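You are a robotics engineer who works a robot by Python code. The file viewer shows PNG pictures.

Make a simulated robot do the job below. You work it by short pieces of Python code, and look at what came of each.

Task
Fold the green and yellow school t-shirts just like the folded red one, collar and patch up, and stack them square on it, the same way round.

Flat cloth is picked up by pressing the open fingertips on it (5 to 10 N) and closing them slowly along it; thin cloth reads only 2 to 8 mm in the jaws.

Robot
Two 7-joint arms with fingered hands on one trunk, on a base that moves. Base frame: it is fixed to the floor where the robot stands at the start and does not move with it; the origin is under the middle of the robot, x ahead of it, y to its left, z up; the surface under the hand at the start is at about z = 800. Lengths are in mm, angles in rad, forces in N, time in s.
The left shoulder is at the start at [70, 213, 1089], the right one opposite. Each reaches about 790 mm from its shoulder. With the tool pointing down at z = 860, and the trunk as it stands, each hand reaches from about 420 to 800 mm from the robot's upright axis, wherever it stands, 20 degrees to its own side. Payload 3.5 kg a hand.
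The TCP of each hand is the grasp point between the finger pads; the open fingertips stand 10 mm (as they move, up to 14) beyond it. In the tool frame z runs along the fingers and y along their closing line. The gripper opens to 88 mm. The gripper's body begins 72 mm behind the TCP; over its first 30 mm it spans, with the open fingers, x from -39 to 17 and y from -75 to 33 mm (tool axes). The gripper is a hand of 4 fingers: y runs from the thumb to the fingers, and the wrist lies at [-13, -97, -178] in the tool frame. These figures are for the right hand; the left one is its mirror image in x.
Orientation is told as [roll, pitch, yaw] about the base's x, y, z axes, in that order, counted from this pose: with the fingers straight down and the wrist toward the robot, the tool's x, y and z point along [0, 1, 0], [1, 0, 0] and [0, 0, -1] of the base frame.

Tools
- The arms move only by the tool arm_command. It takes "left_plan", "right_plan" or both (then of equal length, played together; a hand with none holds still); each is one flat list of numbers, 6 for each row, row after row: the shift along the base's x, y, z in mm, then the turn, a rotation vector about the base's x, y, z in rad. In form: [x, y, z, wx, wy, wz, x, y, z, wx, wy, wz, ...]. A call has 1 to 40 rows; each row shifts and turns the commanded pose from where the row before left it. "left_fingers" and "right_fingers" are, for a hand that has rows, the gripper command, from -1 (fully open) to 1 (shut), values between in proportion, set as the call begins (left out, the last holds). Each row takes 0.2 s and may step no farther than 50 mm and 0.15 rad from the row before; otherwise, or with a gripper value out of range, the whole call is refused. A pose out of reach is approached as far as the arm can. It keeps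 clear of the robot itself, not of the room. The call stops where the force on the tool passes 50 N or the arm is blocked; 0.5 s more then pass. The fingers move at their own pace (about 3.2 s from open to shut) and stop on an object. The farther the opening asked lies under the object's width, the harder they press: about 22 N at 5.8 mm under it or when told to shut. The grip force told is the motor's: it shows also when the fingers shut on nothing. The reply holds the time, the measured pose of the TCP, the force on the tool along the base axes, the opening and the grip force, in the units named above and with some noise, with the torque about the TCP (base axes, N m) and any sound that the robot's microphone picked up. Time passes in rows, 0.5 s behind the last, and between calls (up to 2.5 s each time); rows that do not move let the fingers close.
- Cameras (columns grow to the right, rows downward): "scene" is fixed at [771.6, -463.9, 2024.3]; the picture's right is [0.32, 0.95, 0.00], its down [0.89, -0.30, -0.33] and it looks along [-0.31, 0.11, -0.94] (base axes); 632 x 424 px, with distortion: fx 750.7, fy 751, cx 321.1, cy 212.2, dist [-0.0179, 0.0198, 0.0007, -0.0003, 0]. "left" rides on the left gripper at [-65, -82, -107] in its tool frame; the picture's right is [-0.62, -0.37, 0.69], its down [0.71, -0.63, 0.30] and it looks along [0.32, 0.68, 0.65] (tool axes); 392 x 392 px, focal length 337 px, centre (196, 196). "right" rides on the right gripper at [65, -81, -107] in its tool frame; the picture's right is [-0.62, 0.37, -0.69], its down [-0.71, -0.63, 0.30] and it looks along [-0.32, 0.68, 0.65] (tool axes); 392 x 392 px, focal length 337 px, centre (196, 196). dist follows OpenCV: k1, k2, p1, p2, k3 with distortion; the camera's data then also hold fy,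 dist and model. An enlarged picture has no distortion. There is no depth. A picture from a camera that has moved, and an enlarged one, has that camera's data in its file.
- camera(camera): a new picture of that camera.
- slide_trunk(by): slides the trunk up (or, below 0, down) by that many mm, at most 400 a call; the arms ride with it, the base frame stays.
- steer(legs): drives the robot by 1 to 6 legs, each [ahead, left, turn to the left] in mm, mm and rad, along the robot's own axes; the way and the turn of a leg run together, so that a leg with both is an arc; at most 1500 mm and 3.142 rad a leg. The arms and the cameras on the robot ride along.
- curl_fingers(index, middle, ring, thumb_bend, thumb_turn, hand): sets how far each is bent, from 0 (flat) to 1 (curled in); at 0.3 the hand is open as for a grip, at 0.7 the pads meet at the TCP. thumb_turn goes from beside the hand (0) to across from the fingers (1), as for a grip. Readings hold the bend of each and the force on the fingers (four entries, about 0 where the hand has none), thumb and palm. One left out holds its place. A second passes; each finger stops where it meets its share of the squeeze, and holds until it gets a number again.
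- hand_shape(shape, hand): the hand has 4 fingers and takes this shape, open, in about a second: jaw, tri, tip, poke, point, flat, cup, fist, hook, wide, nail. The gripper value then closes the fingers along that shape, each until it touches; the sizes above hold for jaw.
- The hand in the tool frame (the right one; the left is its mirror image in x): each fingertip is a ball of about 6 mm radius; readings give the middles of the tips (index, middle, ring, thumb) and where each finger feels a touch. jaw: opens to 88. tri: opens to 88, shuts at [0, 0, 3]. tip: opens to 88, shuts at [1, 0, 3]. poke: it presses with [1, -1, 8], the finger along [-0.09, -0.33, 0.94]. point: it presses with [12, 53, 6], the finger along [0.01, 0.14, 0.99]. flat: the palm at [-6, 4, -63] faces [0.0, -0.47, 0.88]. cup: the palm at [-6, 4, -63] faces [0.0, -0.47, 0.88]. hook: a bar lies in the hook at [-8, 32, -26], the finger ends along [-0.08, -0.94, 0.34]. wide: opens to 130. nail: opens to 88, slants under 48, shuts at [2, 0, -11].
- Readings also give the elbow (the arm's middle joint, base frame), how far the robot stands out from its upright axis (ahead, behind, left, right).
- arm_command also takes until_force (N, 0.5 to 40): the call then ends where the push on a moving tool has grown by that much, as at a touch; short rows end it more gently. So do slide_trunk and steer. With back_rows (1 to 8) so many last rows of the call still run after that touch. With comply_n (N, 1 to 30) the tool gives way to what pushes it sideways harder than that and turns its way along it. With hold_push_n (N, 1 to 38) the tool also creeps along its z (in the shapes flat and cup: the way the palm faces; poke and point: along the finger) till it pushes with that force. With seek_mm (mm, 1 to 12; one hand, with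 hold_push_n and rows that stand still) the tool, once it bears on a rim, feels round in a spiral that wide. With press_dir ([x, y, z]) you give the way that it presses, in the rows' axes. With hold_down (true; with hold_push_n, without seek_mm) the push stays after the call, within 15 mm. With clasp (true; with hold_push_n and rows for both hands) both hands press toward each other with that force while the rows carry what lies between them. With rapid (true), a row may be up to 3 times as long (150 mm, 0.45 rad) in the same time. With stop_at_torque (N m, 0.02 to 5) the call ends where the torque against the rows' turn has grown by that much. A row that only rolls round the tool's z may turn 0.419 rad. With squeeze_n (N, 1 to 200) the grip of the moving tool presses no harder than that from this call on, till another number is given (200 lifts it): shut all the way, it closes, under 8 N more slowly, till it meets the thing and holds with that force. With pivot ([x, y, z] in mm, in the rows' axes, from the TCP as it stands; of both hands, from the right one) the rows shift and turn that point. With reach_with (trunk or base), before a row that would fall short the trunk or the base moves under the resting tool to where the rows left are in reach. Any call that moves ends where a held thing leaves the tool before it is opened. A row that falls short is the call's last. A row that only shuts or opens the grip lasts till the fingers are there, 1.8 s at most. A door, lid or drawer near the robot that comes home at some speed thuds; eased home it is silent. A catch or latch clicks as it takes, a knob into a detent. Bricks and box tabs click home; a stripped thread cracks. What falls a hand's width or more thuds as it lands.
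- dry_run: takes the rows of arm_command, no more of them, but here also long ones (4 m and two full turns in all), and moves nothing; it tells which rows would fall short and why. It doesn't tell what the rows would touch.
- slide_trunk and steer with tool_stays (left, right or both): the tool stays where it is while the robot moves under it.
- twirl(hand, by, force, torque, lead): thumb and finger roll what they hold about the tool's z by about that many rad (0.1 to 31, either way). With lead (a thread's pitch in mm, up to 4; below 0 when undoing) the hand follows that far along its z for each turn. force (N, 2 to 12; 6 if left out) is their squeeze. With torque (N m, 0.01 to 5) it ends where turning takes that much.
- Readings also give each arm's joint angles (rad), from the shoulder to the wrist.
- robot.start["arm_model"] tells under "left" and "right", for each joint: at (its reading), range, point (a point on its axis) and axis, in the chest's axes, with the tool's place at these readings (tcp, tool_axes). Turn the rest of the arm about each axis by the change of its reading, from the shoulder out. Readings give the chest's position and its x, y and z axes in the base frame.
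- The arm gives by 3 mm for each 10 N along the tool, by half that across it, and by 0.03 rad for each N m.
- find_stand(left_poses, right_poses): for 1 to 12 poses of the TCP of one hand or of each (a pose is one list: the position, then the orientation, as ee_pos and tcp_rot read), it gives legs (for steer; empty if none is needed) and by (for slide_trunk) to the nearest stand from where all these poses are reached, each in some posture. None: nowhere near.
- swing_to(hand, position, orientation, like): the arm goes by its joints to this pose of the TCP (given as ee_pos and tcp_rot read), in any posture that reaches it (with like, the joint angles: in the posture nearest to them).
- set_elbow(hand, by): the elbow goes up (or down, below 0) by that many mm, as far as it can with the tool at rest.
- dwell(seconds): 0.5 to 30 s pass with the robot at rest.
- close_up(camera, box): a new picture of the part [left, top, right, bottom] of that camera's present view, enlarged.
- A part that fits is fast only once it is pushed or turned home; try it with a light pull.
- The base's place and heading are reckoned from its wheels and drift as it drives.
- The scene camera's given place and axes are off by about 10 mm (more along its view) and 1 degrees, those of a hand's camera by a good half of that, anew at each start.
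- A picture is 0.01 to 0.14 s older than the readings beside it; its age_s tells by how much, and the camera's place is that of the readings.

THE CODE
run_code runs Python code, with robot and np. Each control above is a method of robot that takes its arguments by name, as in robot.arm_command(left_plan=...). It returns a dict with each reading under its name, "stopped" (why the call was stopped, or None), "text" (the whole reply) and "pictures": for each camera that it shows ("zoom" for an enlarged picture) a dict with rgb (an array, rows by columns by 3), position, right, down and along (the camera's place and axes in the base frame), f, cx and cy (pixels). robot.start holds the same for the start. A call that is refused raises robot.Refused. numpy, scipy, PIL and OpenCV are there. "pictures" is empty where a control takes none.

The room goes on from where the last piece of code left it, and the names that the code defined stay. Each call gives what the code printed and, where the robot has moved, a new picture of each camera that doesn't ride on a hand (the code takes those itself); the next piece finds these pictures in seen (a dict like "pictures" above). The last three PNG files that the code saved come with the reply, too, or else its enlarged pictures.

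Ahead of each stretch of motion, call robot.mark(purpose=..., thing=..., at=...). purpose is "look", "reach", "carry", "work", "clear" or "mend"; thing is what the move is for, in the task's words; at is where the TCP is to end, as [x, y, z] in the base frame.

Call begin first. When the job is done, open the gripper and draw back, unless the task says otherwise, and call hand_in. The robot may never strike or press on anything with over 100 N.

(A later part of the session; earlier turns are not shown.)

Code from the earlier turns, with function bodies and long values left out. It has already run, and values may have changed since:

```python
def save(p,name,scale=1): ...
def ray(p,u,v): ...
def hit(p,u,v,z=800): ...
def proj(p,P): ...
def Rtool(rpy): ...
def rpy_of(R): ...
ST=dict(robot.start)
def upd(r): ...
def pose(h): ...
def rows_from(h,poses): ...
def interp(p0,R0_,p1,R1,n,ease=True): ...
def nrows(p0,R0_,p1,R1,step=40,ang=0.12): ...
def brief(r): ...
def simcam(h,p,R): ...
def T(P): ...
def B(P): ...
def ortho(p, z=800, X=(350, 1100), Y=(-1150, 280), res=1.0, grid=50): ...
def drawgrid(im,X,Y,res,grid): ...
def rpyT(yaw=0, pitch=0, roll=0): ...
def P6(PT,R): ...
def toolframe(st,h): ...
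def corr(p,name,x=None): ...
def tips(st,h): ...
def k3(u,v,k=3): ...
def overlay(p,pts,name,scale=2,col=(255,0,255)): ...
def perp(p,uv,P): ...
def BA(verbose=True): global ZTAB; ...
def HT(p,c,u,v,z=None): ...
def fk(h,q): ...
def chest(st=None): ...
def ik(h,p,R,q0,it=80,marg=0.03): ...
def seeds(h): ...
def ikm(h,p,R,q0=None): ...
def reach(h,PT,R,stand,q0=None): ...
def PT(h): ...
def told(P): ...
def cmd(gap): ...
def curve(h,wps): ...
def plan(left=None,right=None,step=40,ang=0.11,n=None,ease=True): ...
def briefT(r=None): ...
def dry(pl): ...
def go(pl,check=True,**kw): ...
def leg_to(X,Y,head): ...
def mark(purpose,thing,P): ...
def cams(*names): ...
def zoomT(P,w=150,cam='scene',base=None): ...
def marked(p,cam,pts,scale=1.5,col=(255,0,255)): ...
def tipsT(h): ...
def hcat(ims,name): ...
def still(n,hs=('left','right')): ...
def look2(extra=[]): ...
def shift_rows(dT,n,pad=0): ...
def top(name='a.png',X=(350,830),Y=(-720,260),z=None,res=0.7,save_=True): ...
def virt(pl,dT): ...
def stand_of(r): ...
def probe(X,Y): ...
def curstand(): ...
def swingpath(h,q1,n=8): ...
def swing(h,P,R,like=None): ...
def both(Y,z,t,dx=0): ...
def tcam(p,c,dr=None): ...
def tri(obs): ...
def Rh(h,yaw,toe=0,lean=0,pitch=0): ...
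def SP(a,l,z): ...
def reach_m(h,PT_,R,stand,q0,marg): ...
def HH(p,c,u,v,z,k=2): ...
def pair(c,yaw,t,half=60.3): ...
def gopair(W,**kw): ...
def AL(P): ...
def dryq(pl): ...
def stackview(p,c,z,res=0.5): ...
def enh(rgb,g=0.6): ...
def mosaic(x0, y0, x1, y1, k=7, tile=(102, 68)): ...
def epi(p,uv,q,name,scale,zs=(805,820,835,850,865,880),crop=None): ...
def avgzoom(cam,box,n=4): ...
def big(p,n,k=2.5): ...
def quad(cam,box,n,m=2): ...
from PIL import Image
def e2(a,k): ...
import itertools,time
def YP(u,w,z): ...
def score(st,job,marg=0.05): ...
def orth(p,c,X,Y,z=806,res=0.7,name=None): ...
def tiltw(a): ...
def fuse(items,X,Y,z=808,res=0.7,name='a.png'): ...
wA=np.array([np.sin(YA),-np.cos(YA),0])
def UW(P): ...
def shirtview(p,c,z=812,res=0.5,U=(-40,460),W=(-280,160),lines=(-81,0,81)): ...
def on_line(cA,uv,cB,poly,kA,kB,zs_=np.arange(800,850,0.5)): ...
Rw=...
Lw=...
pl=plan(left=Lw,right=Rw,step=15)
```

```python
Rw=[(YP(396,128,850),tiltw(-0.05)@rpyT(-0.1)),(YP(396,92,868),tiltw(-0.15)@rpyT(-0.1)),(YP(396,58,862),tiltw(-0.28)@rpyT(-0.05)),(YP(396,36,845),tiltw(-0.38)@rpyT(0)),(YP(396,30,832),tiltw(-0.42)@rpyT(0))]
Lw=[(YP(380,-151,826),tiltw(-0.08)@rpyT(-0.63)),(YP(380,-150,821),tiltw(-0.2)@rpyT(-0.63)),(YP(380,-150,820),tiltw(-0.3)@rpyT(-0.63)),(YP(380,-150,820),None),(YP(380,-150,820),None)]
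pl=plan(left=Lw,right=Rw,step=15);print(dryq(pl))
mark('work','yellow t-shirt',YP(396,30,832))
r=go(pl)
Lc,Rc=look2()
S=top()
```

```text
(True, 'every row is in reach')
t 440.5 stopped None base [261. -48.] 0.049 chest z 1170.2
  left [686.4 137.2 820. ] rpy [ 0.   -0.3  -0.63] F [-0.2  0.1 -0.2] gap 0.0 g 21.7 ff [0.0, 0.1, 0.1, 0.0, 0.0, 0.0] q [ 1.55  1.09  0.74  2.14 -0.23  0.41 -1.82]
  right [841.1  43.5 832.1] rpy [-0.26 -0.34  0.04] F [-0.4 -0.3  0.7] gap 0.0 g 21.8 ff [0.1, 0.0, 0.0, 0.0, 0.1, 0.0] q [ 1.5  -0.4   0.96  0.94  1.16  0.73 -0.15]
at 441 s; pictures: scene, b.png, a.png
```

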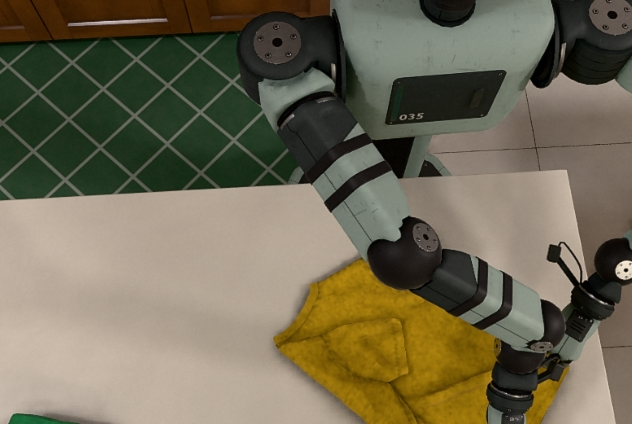

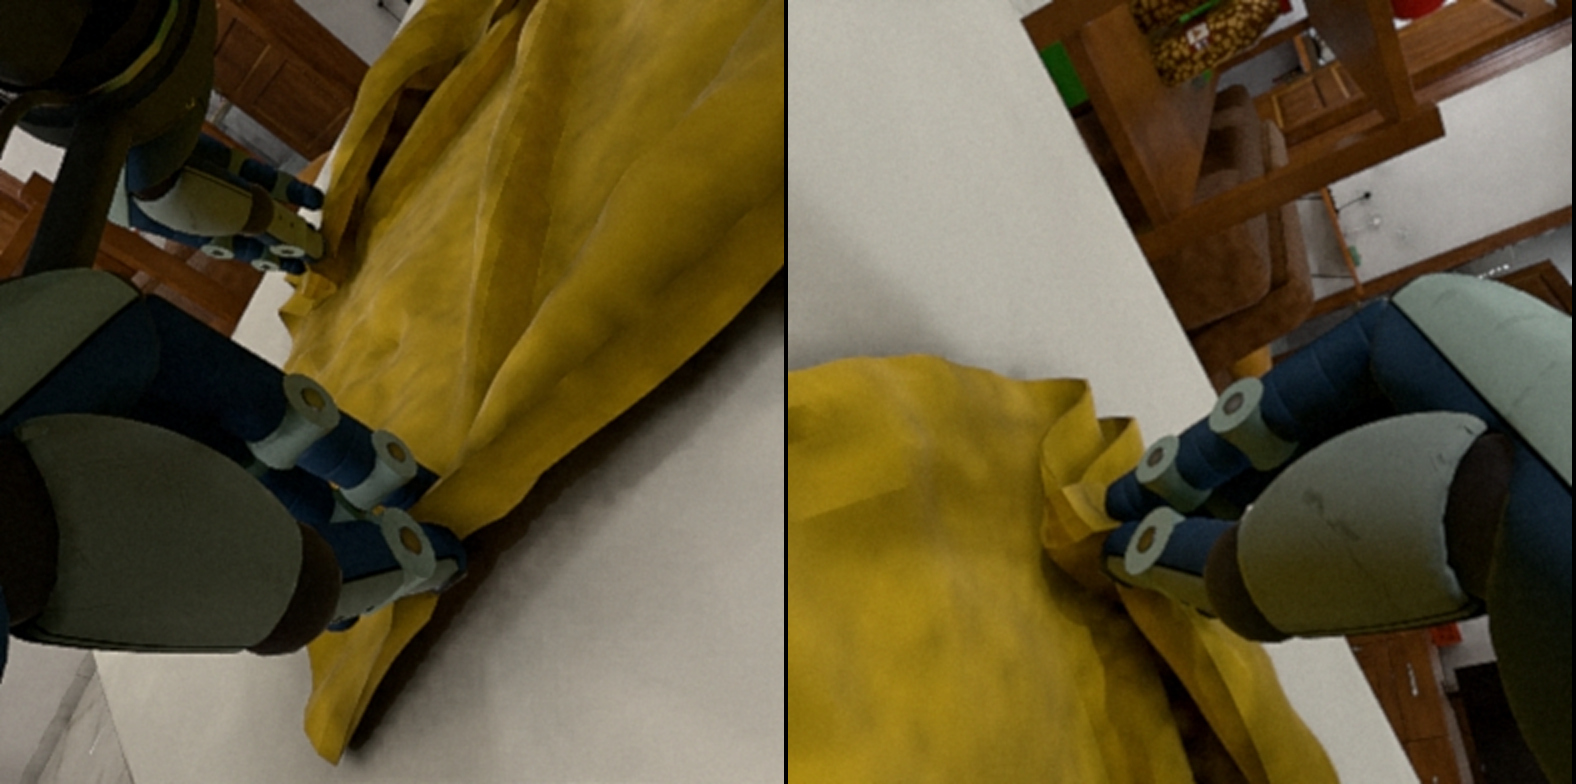

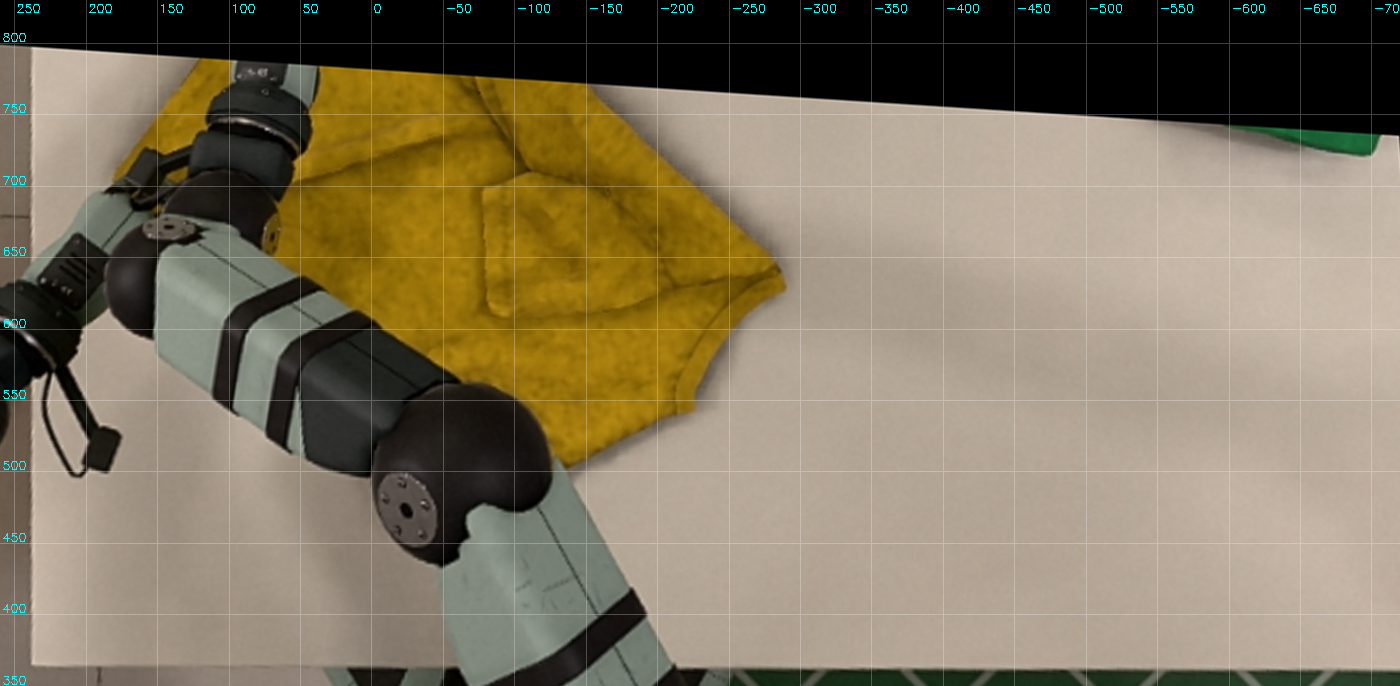

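```python
zl=avgzoom('left',[110,0,300,190],4);Image.fromarray(e2(zl['rgb'],3)).save('c.png')
zr=avgzoom('right',[90,170,310,390],4);Image.fromarray(e2(zr['rgb'],3)).save('b.png')
for uv in [(298,378),(345,418),(255,430),(275,490),(255,545),(545,780),(480,650)]: print(uv,[UW(HH(Rc,'right',*uv,z)).tolist() for z in (808,820,832)])
```

```text
(298, 378) [[438.7, 68.8, 808.0], [433.1, 42.9, 820.0], [427.5, 16.9, 832.0]]
(345, 418) [[426.4, 95.3, 808.0], [422.6, 65.4, 820.0], [418.8, 35.6, 832.0]]
(255, 430) [[423.4, 36.6, 808.0], [420.1, 15.4, 820.0], [416.7, -5.9, 832.0]]
(275, 490) [[408.1, 38.3, 808.0], [407.0, 16.8, 820.0], [405.9, -4.7, 832.0]]
(255, 545) [[397.1, 23.3, 808.0], [397.6, 4.0, 820.0], [398.1, -15.3, 832.0]]
(545, 780) [[257.8, 201.4, 808.0], [278.7, 156.0, 820.0], [299.6, 110.6, 832.0]]
(480, 650) [[327.6, 164.5, 808.0], [338.3, 124.6, 820.0], [348.9, 84.6, 832.0]]
at 441 s; pictures: c.png, b.png
```

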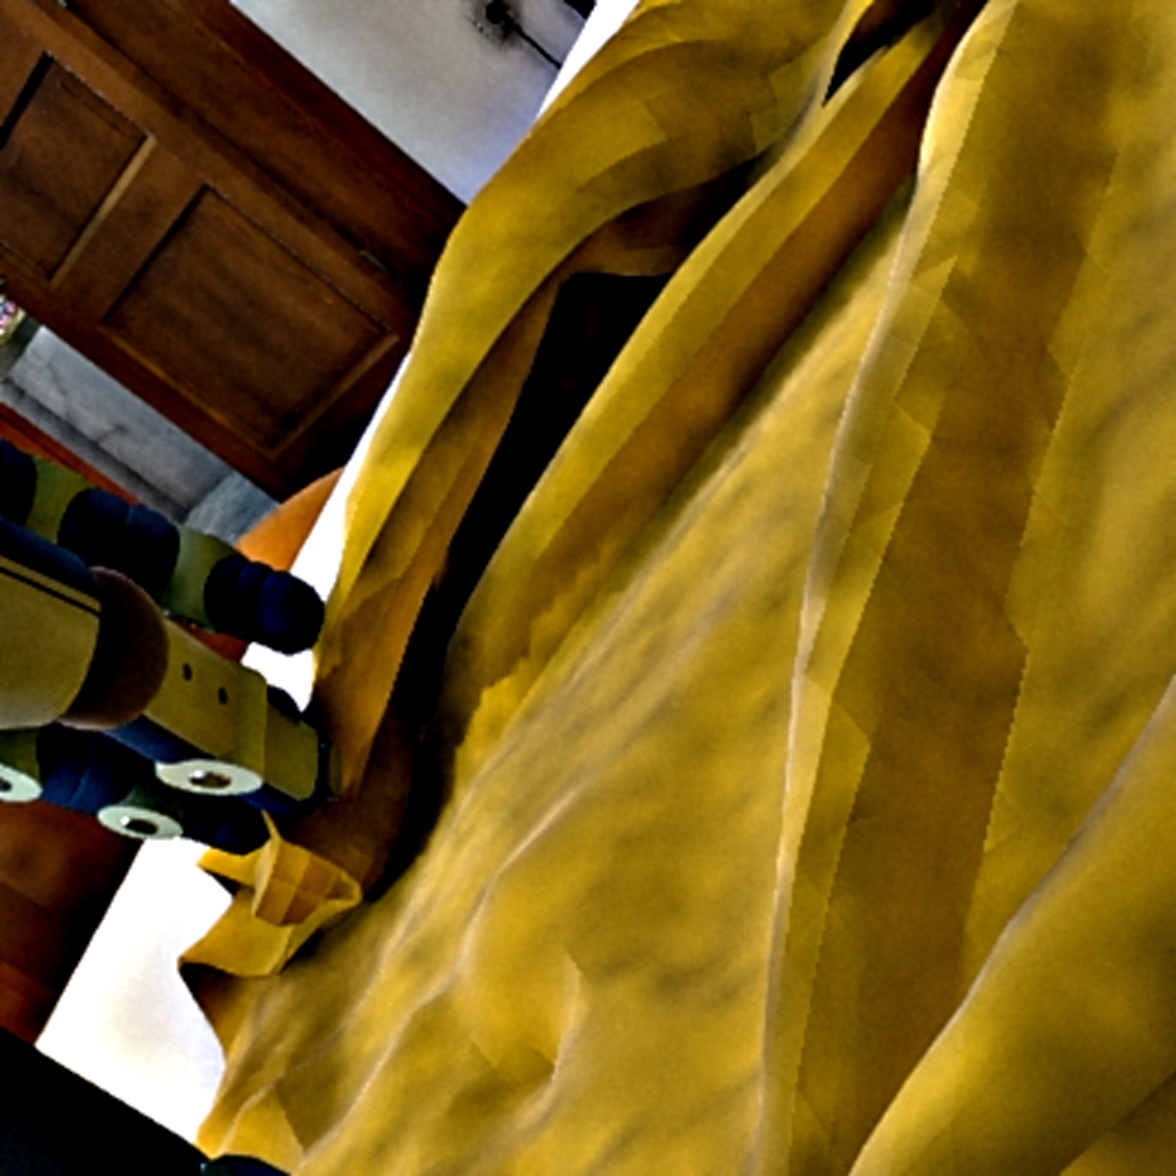

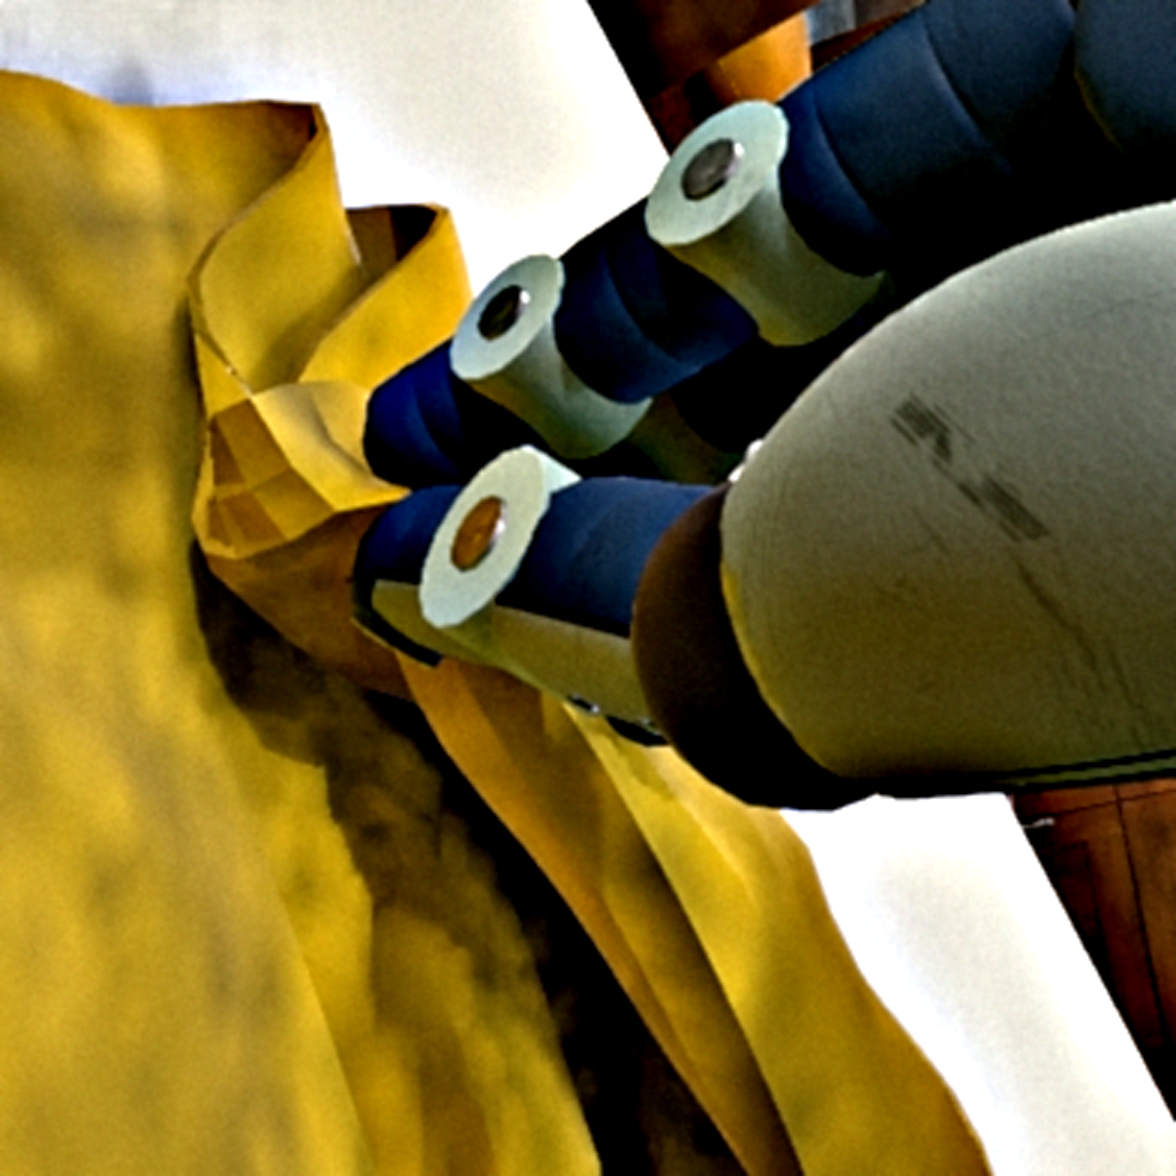

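```python
mark('work','yellow t-shirt',YP(400,20,828))
r=go(plan(right=[(YP(400,20,828),None)],step=8))
mark('clear','yellow t-shirt',YP(300,20,905))
r=go({'right_plan':shift_rows(-14*wA+[0,0,2],4,1)},check=False,right_fingers=cmd(30))
r=go(plan(right=[(YP(392,2,862),tiltw(-0.3)@rpyT(0.1)),(YP(310,30,905),rpyT(0.7))],step=28))
Lc,Rc=look2()
M=mosaic(250,220,600,424,k=4,tile=(160,107))
hcat([shirtview(M,'scene',815),shirtview(Rc,'right',815,W=(-160,160))],'a.png')
```

```text
t 441.4 stopped None base [261. -48.] 0.047 chest z 1170.3
  left [686.2 137.  819.7] rpy [ 0.   -0.3  -0.63] F [-2.   0.7 -0.6] gap 0.0 g 11.0 ff [0.0, 0.0, 0.0, 0.1, 0.1, 0.0] q [ 1.55  1.09  0.74  2.14 -0.24  0.41 -1.83]
  right [836.6  52.5 827.7] rpy [-0.26 -0.33  0.04] F [ 2.  -0.5  0.8] gap 0.0 g 21.6 ff [0.0, 0.1, 0.0, 0.0, 0.2, 0.0] q [ 1.45 -0.4   1.02  0.89  1.16  0.79 -0.22]
t 443.1 stopped None base [261. -48.] 0.047 chest z 1170.7
  left [684.5 138.5 817.3] rpy [ 0.   -0.31 -0.62] F [-6.   4.  -3.9] gap 0.0 g 21.7 ff [0.0, 0.0, 0.0, 0.0, 0.1, 0.0] q [ 1.53  1.1   0.74  2.14 -0.27  0.41 -1.84]
  right [826.9  59.1 831.1] rpy [-0.24 -0.31  0.03] F [ 5.7 -3.6  4.2] gap 29.7 g 0.1 ff [0.1, 0.0, 0.0, 0.0, 0.0, 0.1] q [ 1.44 -0.39  1.12  0.91  1.2   0.85 -0.24]
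t 445.9 stopped None base [261. -48.] 0.047 chest z 1170.7
  left [686.9 136.9 819.9] rpy [ 0.01 -0.3  -0.63] F [ 0.3  0.2 -0.5] gap 0.0 g 9.8 ff [0.1, 0.0, 0.0, 0.0, 0.0, 0.1] q [ 1.56  1.09  0.74  2.14 -0.22  0.41 -1.82]
  right [790.7 -23.8 903.6] rpy [-0.01 -0.02  0.71] F [-0.2  0.2  0.6] gap 29.4 g 0.0 ff [0.0, 0.0, 0.0, 0.0, 0.1, 0.0] q [ 1.74  0.4   1.2   1.72  0.71  0.3  -0.98]
at 446 s; pictures: scene, b.png, a.png
```

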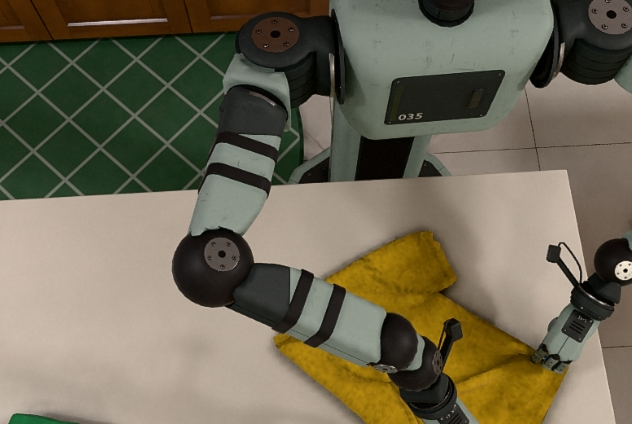

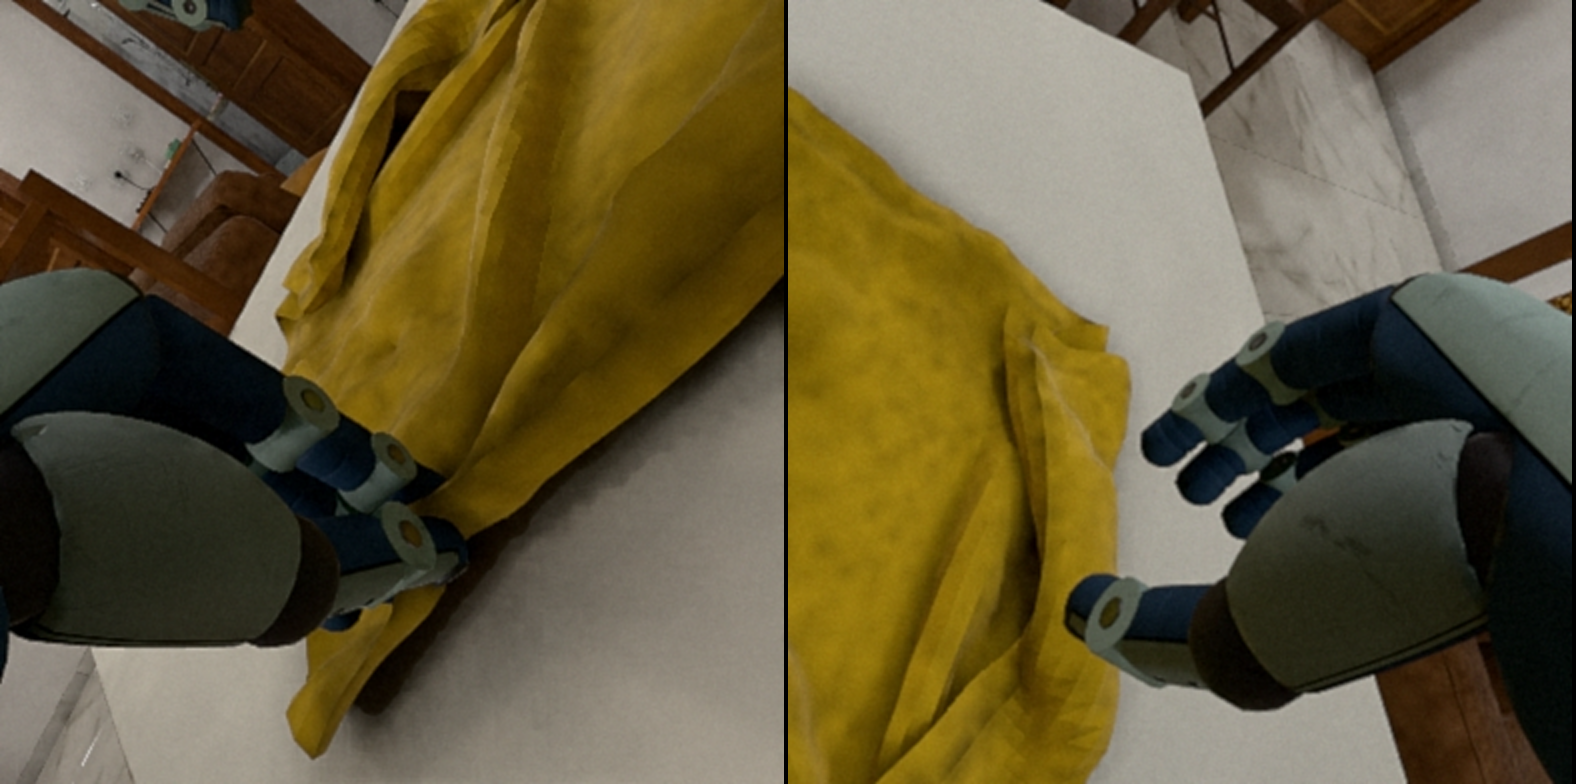

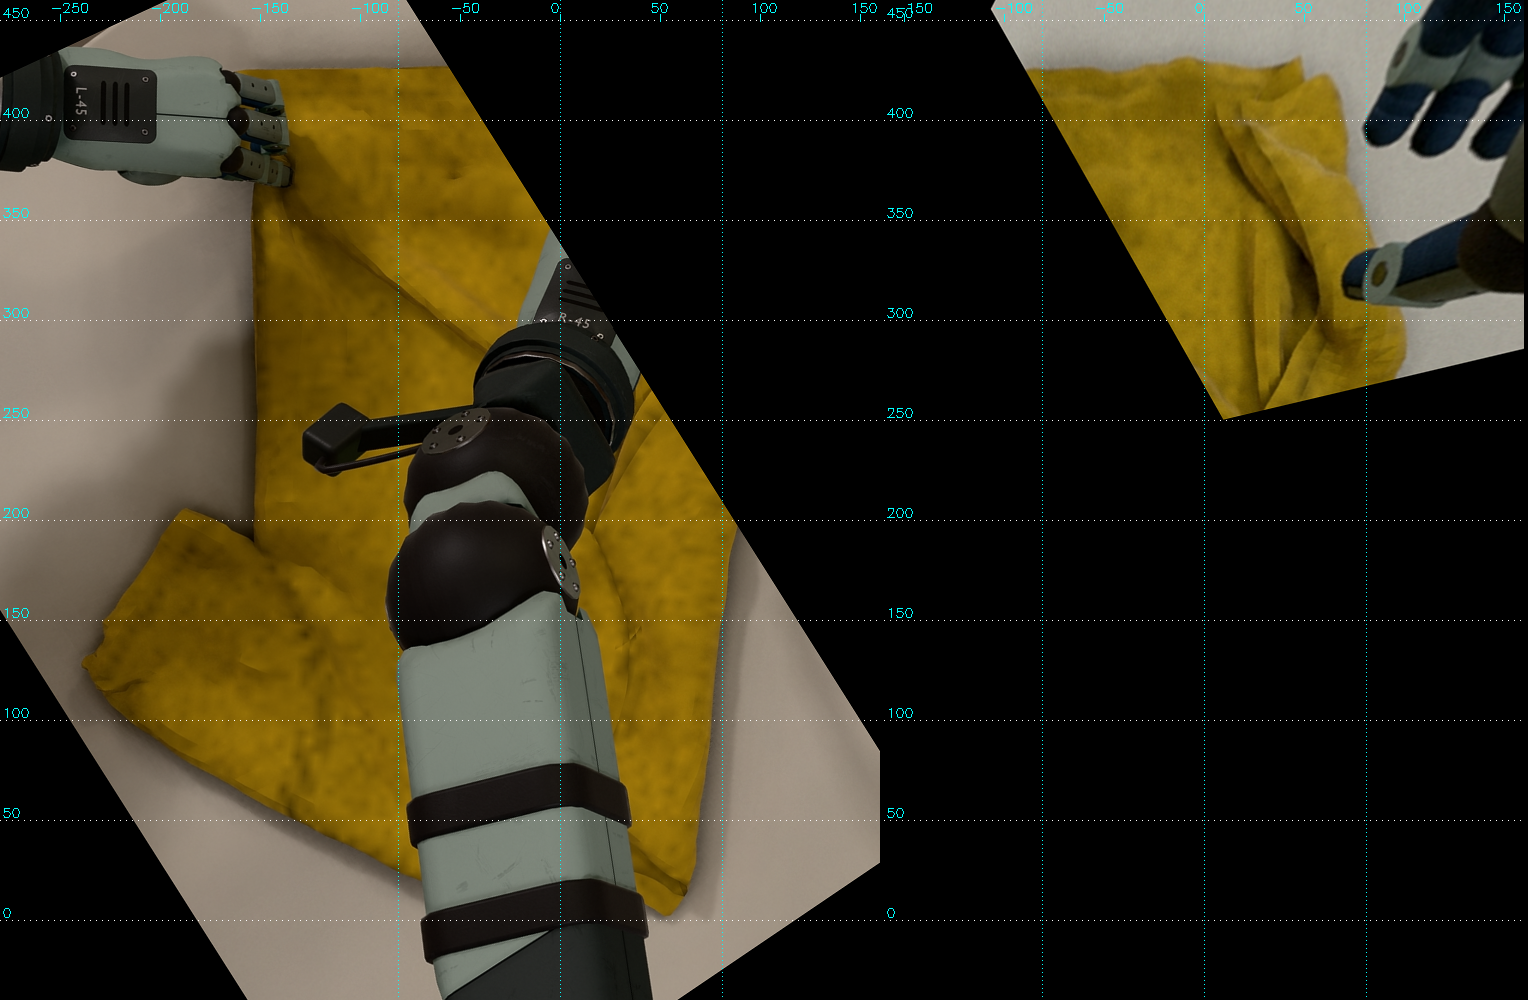

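```python
for uv in [(400,92),(430,90),(385,60),(420,5),(350,130),(325,215)]:
    print(uv,[UW(HH(Lc,'left',*uv,z)).tolist() for z in (820,830,840,850)])
print()
for uv in [(250,560),(247,620),(235,690),(332,660),(325,735),(325,470),(342,365)]:
    print(uv,[UW(HH(Rc,'right',*uv,z)).tolist() for z in (810,825,840)])
```

```text
(400, 92) [[315.3, 108.2, 820.0], [315.1, 59.8, 830.0], [314.8, 11.3, 840.0], [314.6, -37.1, 850.0]]
(430, 90) [[306.3, 59.5, 820.0], [307.3, 17.6, 830.0], [308.2, -24.4, 840.0], [309.2, -66.4, 850.0]]
(385, 60) [[307.4, 199.3, 820.0], [308.2, 138.7, 830.0], [309.0, 78.2, 840.0], [309.8, 17.6, 850.0]]
(420, 5) [[270.4, 209.9, 820.0], [276.1, 147.9, 830.0], [281.8, 86.0, 840.0], [287.6, 24.0, 850.0]]
(350, 130) [[349.6, 159.4, 820.0], [344.8, 104.1, 830.0], [340.0, 48.9, 840.0], [335.2, -6.4, 850.0]]
(325, 215) [[382.8, 80.9, 820.0], [373.5, 36.1, 830.0], [364.3, -8.7, 840.0], [355.1, -53.6, 850.0]]

(250, 560) [[329.4, 55.7, 810.0], [323.1, 47.4, 825.0], [316.8, 39.0, 840.0]]
(247, 620) [[310.8, 62.1, 810.0], [305.9, 53.3, 825.0], [301.0, 44.5, 840.0]]
(235, 690) [[289.8, 66.0, 810.0], [286.4, 56.9, 825.0], [283.1, 47.8, 840.0]]
(332, 660) [[311.3, 100.9, 810.0], [306.3, 89.2, 825.0], [301.4, 77.4, 840.0]]
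(325, 735) [[287.6, 105.8, 810.0], [284.5, 93.7, 825.0], [281.3, 81.6, 840.0]]
(325, 470) [[376.8, 74.3, 810.0], [367.0, 64.6, 825.0], [357.1, 54.9, 840.0]]
(342, 365) [[427.0, 66.9, 810.0], [413.3, 57.7, 825.0], [399.7, 48.5, 840.0]]
at 446 s; pictures: none, as the robot has not moved
```

```python
mark('work','yellow t-shirt',YP(296,40,831))
pl=plan(right=[(YP(298,105,872),rpyT(0.85)),(YP(296,108,843),rpyT(0.9)),(YP(296,78,836),None),(YP(296,42,831),None),(YP(285,15,865),None),(YP(230,-20,905),rpyT(0.8))],step=22)
r=go(pl)
Lc,Rc=look2()
M=mosaic(250,220,600,424,k=4,tile=(160,107))
hcat([shirtview(M,'scene',815),shirtview(Rc,'right',815,W=(-160,160))],'a.png')
```

```text
t 449.5 stopped None base [261. -48.] 0.049 chest z 1170.0
  left [686.6 136.4 820.3] rpy [ 0.01 -0.3  -0.63] F [-0.  -0.2 -0.6] gap 0.0 g 10.4 ff [0.0, 0.0, 0.1, 0.0, 0.0, 0.0] q [ 1.56  1.09  0.74  2.14 -0.22  0.41 -1.81]
  right [703.5 -62.3 904.4] rpy [-0.01  0.    0.8 ] F [-0.1 -0.   0.4] gap 29.4 g 0.0 ff [0.1, 0.0, 0.0, 0.0, 0.0, 0.1] q [ 1.78  0.59  1.2   2.11  0.76  0.41 -0.94]
at 449 s; pictures: scene, b.png, a.png
```

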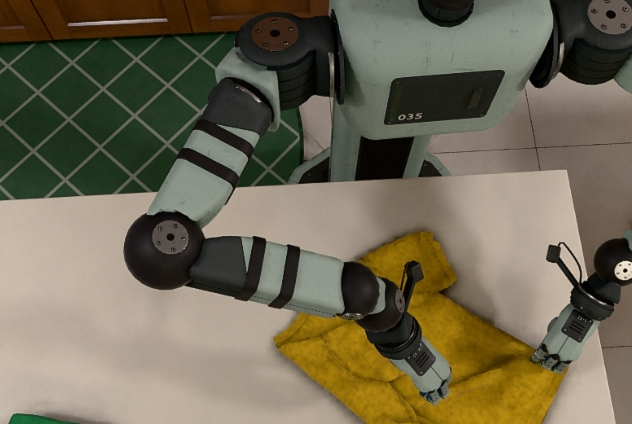

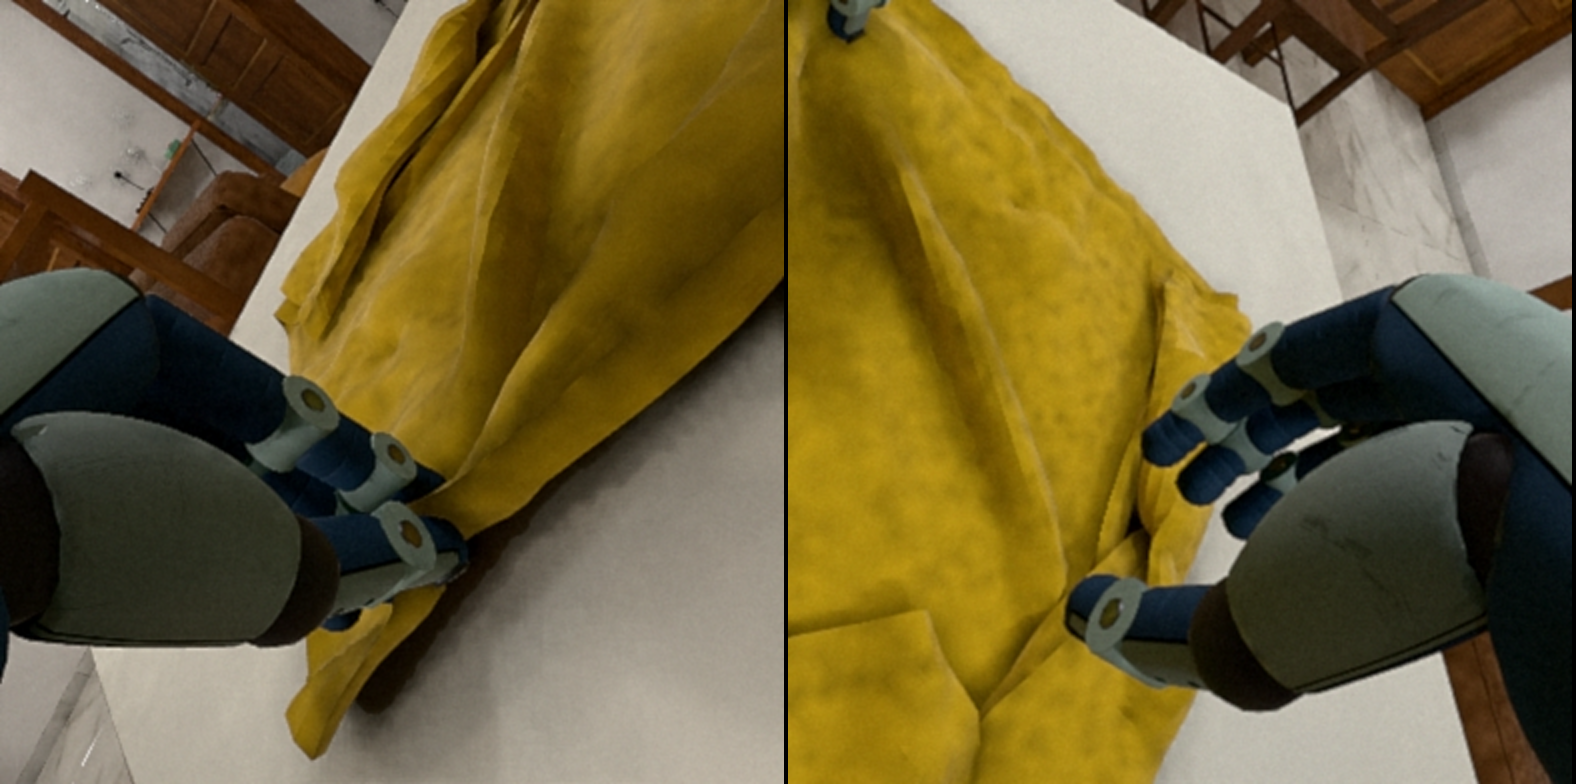

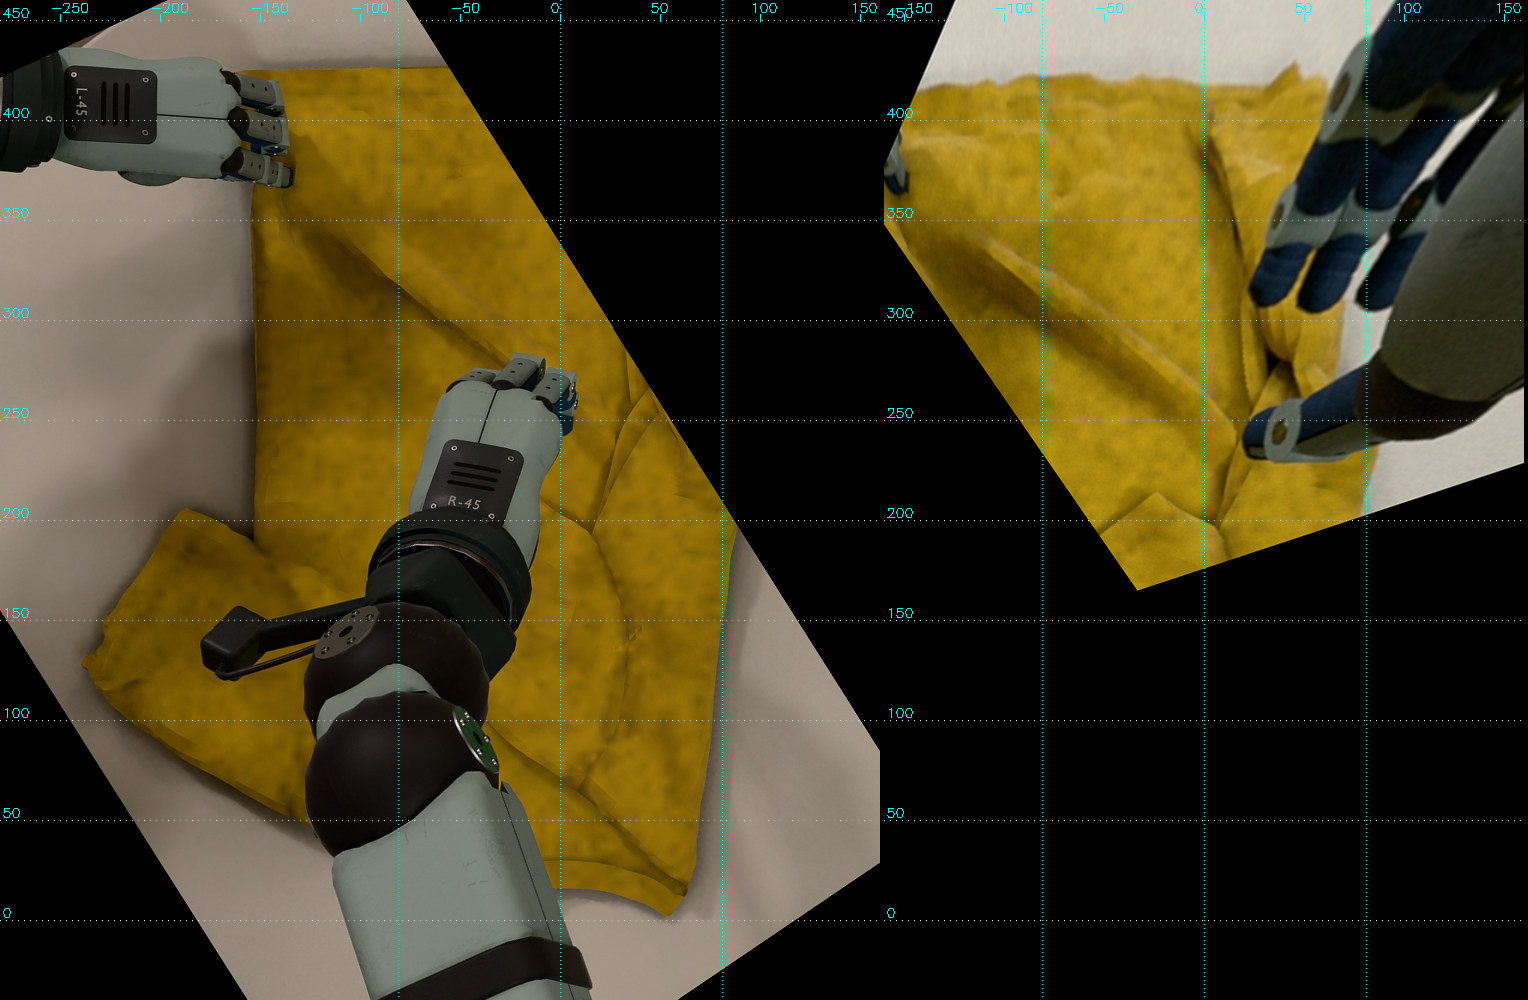

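```python
res=[]
qL=np.array(ST['left_joint angles']);qR=np.array(ST['right_joint angles'])
def score2(st,h,ps,q,marg=0.08):
    out=[]
    for P,R in ps:
        r=reach_m(h,np.array(P,float),R,st,q,marg);q=r[0];out.append(round(float(r[1]),0))
    return out,q
for X,Y,hd in itertools.product((150,180,210,240),(-140,-90,-40,10,60),(0.15,0,-0.15,-0.3,-0.45)):
    st=(X,Y,hd,1170)
    sl,q=score2(st,'left',[(YP(380,-150,820),tiltw(-0.2)@rpyT(-0.63)),(YP(380,-90,865),tiltw(0.2)@rpyT(-0.63)),(YP(380,-35,830),tiltw(0.55)@rpyT(-0.63))],qL)
    if max(sl)>1: continue
    for yw in (2.3,):
        s,q=score2(st,'right',[(YP(180,-120,900),rpyT(1.5)),(YP(132,-222,813),rpyT(yw)),(YP(132,-90,915),tiltw(0.15)@rpyT(yw)),(YP(132,36,835),tiltw(0.3)@rpyT(yw))],qR)
        if max(s)<6: res.append((st,round(float(yw),2),s,q.round(1)))
for x in res: print(x)
```

```text
((180, -140, 0, 1170), 2.3, [0.0, 0.0, 0.0, 3.0], array([ 1.3, -0.1,  0.7,  0.2, -0. , -1.7, -2.2]))
((180, -90, 0, 1170), 2.3, [0.0, 0.0, 0.0, 0.0], array([ 1.3, -0. ,  0.6,  0.2,  0.2, -1.8, -2.4]))
((180, -40, 0, 1170), 2.3, [0.0, 0.0, 0.0, 0.0], array([ 1.4,  0.1,  0.6,  0.3,  0.2, -1.8, -2.5]))
((180, 10, 0, 1170), 2.3, [0.0, 0.0, 0.0, 1.0], array([ 1.3,  0.2,  0.6,  0.2,  0. , -1.9, -2.4]))
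((210, -140, 0.15, 1170), 2.3, [0.0, 0.0, 0.0, 0.0], array([ 1.6,  0.3,  0.8,  1. ,  0.5, -1.3, -2.5]))
((210, -140, 0, 1170), 2.3, [0.0, 0.0, 0.0, 0.0], array([ 1.5,  0.1,  0.8,  0.7,  0.4, -1.5, -2.5]))
((210, -90, 0.15, 1170), 2.3, [0.0, 0.0, 0.0, 0.0], array([ 1.6,  0.4,  0.8,  1. ,  0.5, -1.3, -2.7]))
((210, -90, 0, 1170), 2.3, [0.0, 0.0, 0.0, 0.0], array([ 1.5,  0.1,  0.7,  0.8,  0.5, -1.5, -2.6]))
((210, -90, -0.15, 1170), 2.3, [0.0, 0.0, 0.0, 1.0], array([ 1.3, -0.2,  0.6,  0.2, -0. , -1.8, -2.2]))
((210, -40, 0.15, 1170), 2.3, [0.0, 0.0, 0.0, 0.0], array([ 1.6,  0.5,  0.7,  1. ,  0.6, -1.4, -2.8]))
((210, -40, 0, 1170), 2.3, [0.0, 0.0, 0.0, 0.0], array([ 1.5,  0.2,  0.7,  0.8,  0.5, -1.5, -2.7]))
((210, -40, -0.15, 1170), 2.3, [0.0, 0.0, 0.0, 0.0], array([ 1.3, -0.1,  0.6,  0.2,  0.1, -1.8, -2.4]))
((210, 10, 0, 1170), 2.3, [0.0, 0.0, 0.0, 0.0], array([ 1.5,  0.2,  0.6,  0.7,  0.5, -1.6, -2.9]))
((210, 10, -0.15, 1170), 2.3, [0.0, 0.0, 0.0, 2.0], array([ 1.3,  0. ,  0.6,  0.2, -0. , -1.9, -2.4]))
((210, 60, 0, 1170), 2.3, [0.0, 0.0, 0.0, 0.0], array([ 1.5,  0.3,  0.5,  0.6,  0.4, -1.7, -2.9]))
((240, -140, 0.15, 1170), 2.3, [0.0, 0.0, 0.0, 0.0], array([ 1.6,  0.4,  0.9,  1.2,  0.5, -1.1, -2.5]))
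((240, -140, 0, 1170), 2.3, [0.0, 0.0, 0.0, 0.0], array([ 1.6,  0.2,  0.8,  1. ,  0.5, -1.3, -2.5]))
((240, -140, -0.15, 1170), 2.3, [0.0, 0.0, 0.0, 0.0], array([ 1.5, -0.1,  0.8,  0.7,  0.4, -1.5, -2.5]))
((240, -90, 0.15, 1170), 2.3, [0.0, 0.0, 0.0, 0.0], array([ 1.6,  0.5,  0.8,  1.2,  0.6, -1.2, -2.7]))
((240, -90, 0, 1170), 2.3, [0.0, 0.0, 0.0, 0.0], array([ 1.6,  0.3,  0.8,  1. ,  0.5, -1.3, -2.6]))
((240, -90, -0.15, 1170), 2.3, [0.0, 0.0, 0.0, 0.0], array([ 1.5, -0. ,  0.7,  0.7,  0.4, -1.5, -2.6]))
((240, -90, -0.3, 1170), 2.3, [0.0, 0.0, 0.0, 4.0], array([ 1.3, -0.3,  0.6,  0.2, -0. , -1.8, -2.2]))
((240, -40, 0.15, 1170), 2.3, [0.0, 0.0, 0.0, 0.0], array([ 1.6,  0.6,  0.8,  1.2,  0.7, -1.2, -2.8]))
((240, -40, 0, 1170), 2.3, [0.0, 0.0, 0.0, 0.0], array([ 1.6,  0.3,  0.7,  1. ,  0.6, -1.4, -2.8]))
((240, -40, -0.15, 1170), 2.3, [0.0, 0.0, 0.0, 0.0], array([ 1.5,  0. ,  0.7,  0.7,  0.5, -1.5, -2.7]))
((240, -40, -0.3, 1170), 2.3, [0.0, 0.0, 0.0, 2.0], array([ 1.3, -0.2,  0.6,  0.2, -0. , -1.8, -2.3]))
((240, 10, 0, 1170), 2.3, [0.0, 0.0, 0.0, 0.0], array([ 1.6,  0.4,  0.6,  1. ,  0.6, -1.5, -2.9]))
((240, 10, -0.15, 1170), 2.3, [0.0, 0.0, 0.0, 0.0], array([ 1.5,  0.1,  0.6,  0.7,  0.5, -1.6, -2.8]))
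((240, 10, -0.3, 1170), 2.3, [0.0, 0.0, 0.0, 4.0], array([ 1.3, -0.2,  0.5,  0.1, -0. , -1.9, -2.3]))
((240, 60, 0, 1170), 2.3, [0.0, 0.0, 0.0, 0.0], array([ 1.6,  0.4,  0.5,  0.9,  0.5, -1.5, -2.9]))
((240, 60, -0.15, 1170), 2.3, [0.0, 0.0, 0.0, 0.0], array([ 1.5,  0.1,  0.5,  0.6,  0.5, -1.7, -2.9]))
at 449 s; pictures: none, as the robot has not moved
```

```python
for yw in (2.3,2.1):
    Rw=[(YP(170,-130,900),rpyT(1.6)),(YP(132,-222,865),rpyT(yw)),(YP(132,-222,813),rpyT(yw))]
    d=robot.dry_run(**plan(right=Rw,step=40,ang=0.14));print(yw,d['text'][:400])
    Rw+=[(YP(132,-190,865),rpyT(yw)),(YP(132,-90,915),tiltw(0.15)@rpyT(yw)),(YP(132,36,835),tiltw(0.3)@rpyT(yw))]
    d=robot.dry_run(**plan(right=Rw,step=45,ang=0.14));print(yw,d['text'][:400])
```

```text
2.3 every row is in reach
right fingertips at the last pose, as now bent (base frame): [[447.0, -134.0, 809.0], [459.0, -128.0, 810.0], [472.0, -122.0, 813.0], [470.0, -170.0, 810.0]]
2.3 every row is in reach
right fingertips at the last pose, as now bent (base frame): [[607.0, -336.0, 838.0], [619.0, -330.0, 838.0], [632.0, -325.0, 840.0], [629.0, -371.0, 826.0]]
2.1 every row is in reach
right fingertips at the last pose, as now bent (base frame): [[450.0, -132.0, 809.0], [464.0, -128.0, 810.0], [477.0, -125.0, 813.0], [466.0, -171.0, 810.0]]
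2.1 every row is in reach
right fingertips at the last pose, as now bent (base frame): [[610.0, -334.0, 838.0], [624.0, -330.0, 837.0], [638.0, -327.0, 838.0], [625.0, -372.0, 827.0]]
at 449 s; pictures: scene
```

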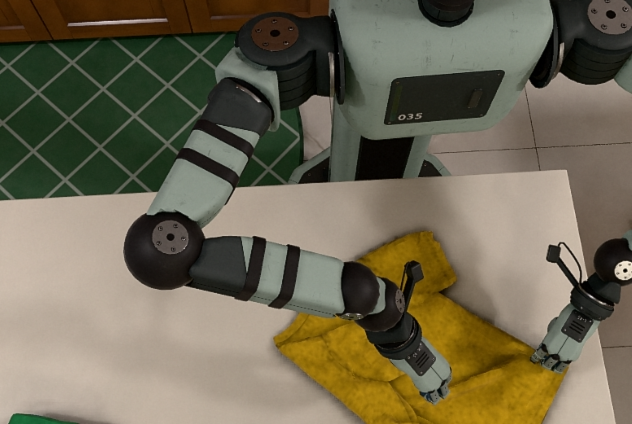

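```python
mark('reach','yellow t-shirt',YP(132,-220,813))
r=go(plan(right=[(YP(175,-125,900),rpyT(1.55)),(YP(132,-218,862),rpyT(2.25))],step=40,ang=0.14),right_fingers=cmd(34))
Lc,Rc=look2()
M=mosaic(250,190,600,424,k=4,tile=(160,107))
hcat([shirtview(M,'scene',808),shirtview(Rc,'right',808,W=(-300,-60))],'a.png')
```

```text
t 452.2 stopped None base [261. -48.] 0.047 chest z 1171.0
  left [686.8 137.1 819.9] rpy [ 0.01 -0.3  -0.63] F [-0.1 -0.1 -0.4] gap 0.0 g 9.5 ff [0.1, 0.0, 0.0, 0.1, 0.0, 0.0] q [ 1.56  1.09  0.74  2.14 -0.22  0.41 -1.81]
  right [485.9 -22.7 862.3] rpy [0.01 0.   2.25] F [-0.2 -0.1  0.2] gap 32.7 g 0.1 ff [0.0, 0.0, 0.0, 0.1, 0.1, 0.1] q [ 1.67  0.38  1.13  2.26  0.6  -0.07 -1.98]
Traceback (most recent call last):
  File "code174", line 5, in <module>
    hcat([shirtview(M,'scene',808),shirtview(Rc,'right',808,W=(-300,-60))],'a.png')
                                   ~~~~~~~~~^^^^^^^^^^^^^^^^^^^^^^^^^^^^^
  File "code149", line 15, in shirtview
    c0=int((w-W[0])/res);im[::4,c0]=(0,255,255)
                         ~~^^^^^^^^
IndexError: index 600 is out of bounds for axis 1 with size 480
at 452 s; pictures: scene, b.png
```

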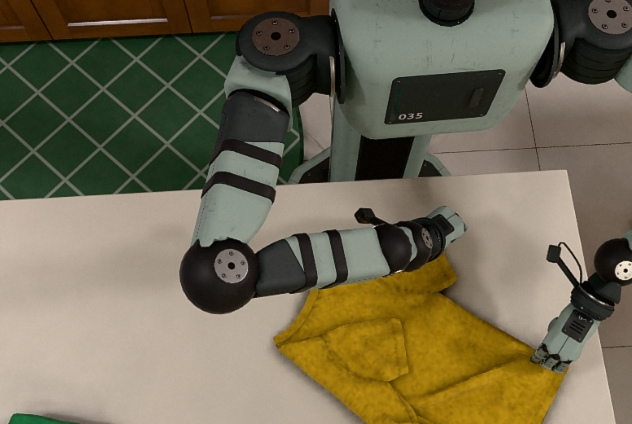

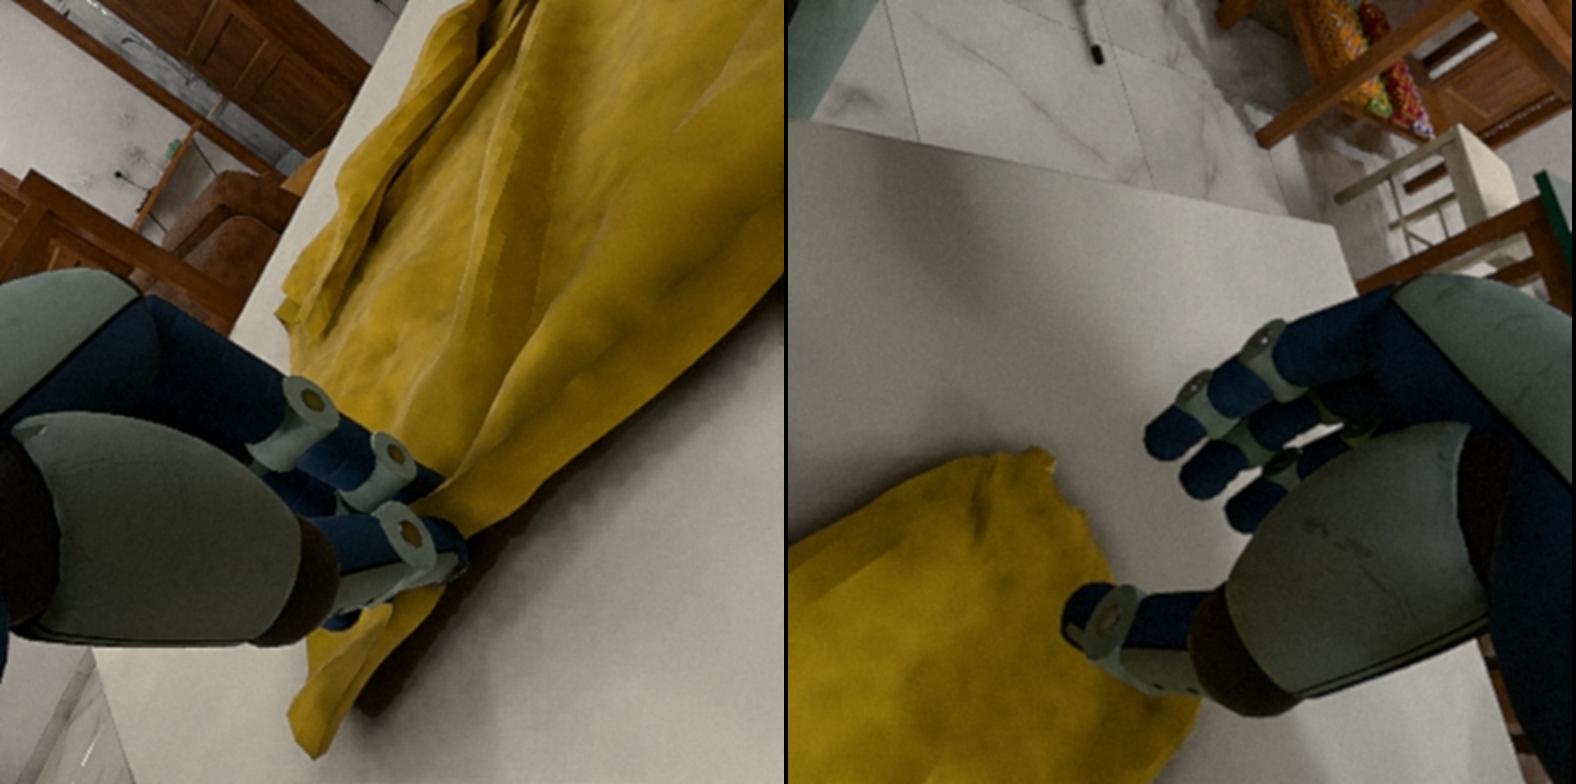

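```python
hcat([shirtview(M,'scene',812),shirtview(Rc,'right',808,W=(-300,-60),lines=(-81,))],'a.png')
for uv in [(262,452),(268,490),(298,515),(325,575),(410,700),(180,455),(60,512)]: print(uv,UW(HH(Rc,'right',*uv,808)))
```

```text
(262, 452) [ 127.5 -252.3  808. ]
(268, 490) [ 133.4 -242.4  808. ]
(298, 515) [ 145.7 -240.1  808. ]
(325, 575) [ 160.7 -227.3  808. ]
(410, 700) [ 203.7 -203.8  808. ]
(180, 455) [ 104.9 -238.7  808. ]
(60, 512) [  84.2 -211.6  808. ]
at 452 s; pictures: a.png
```

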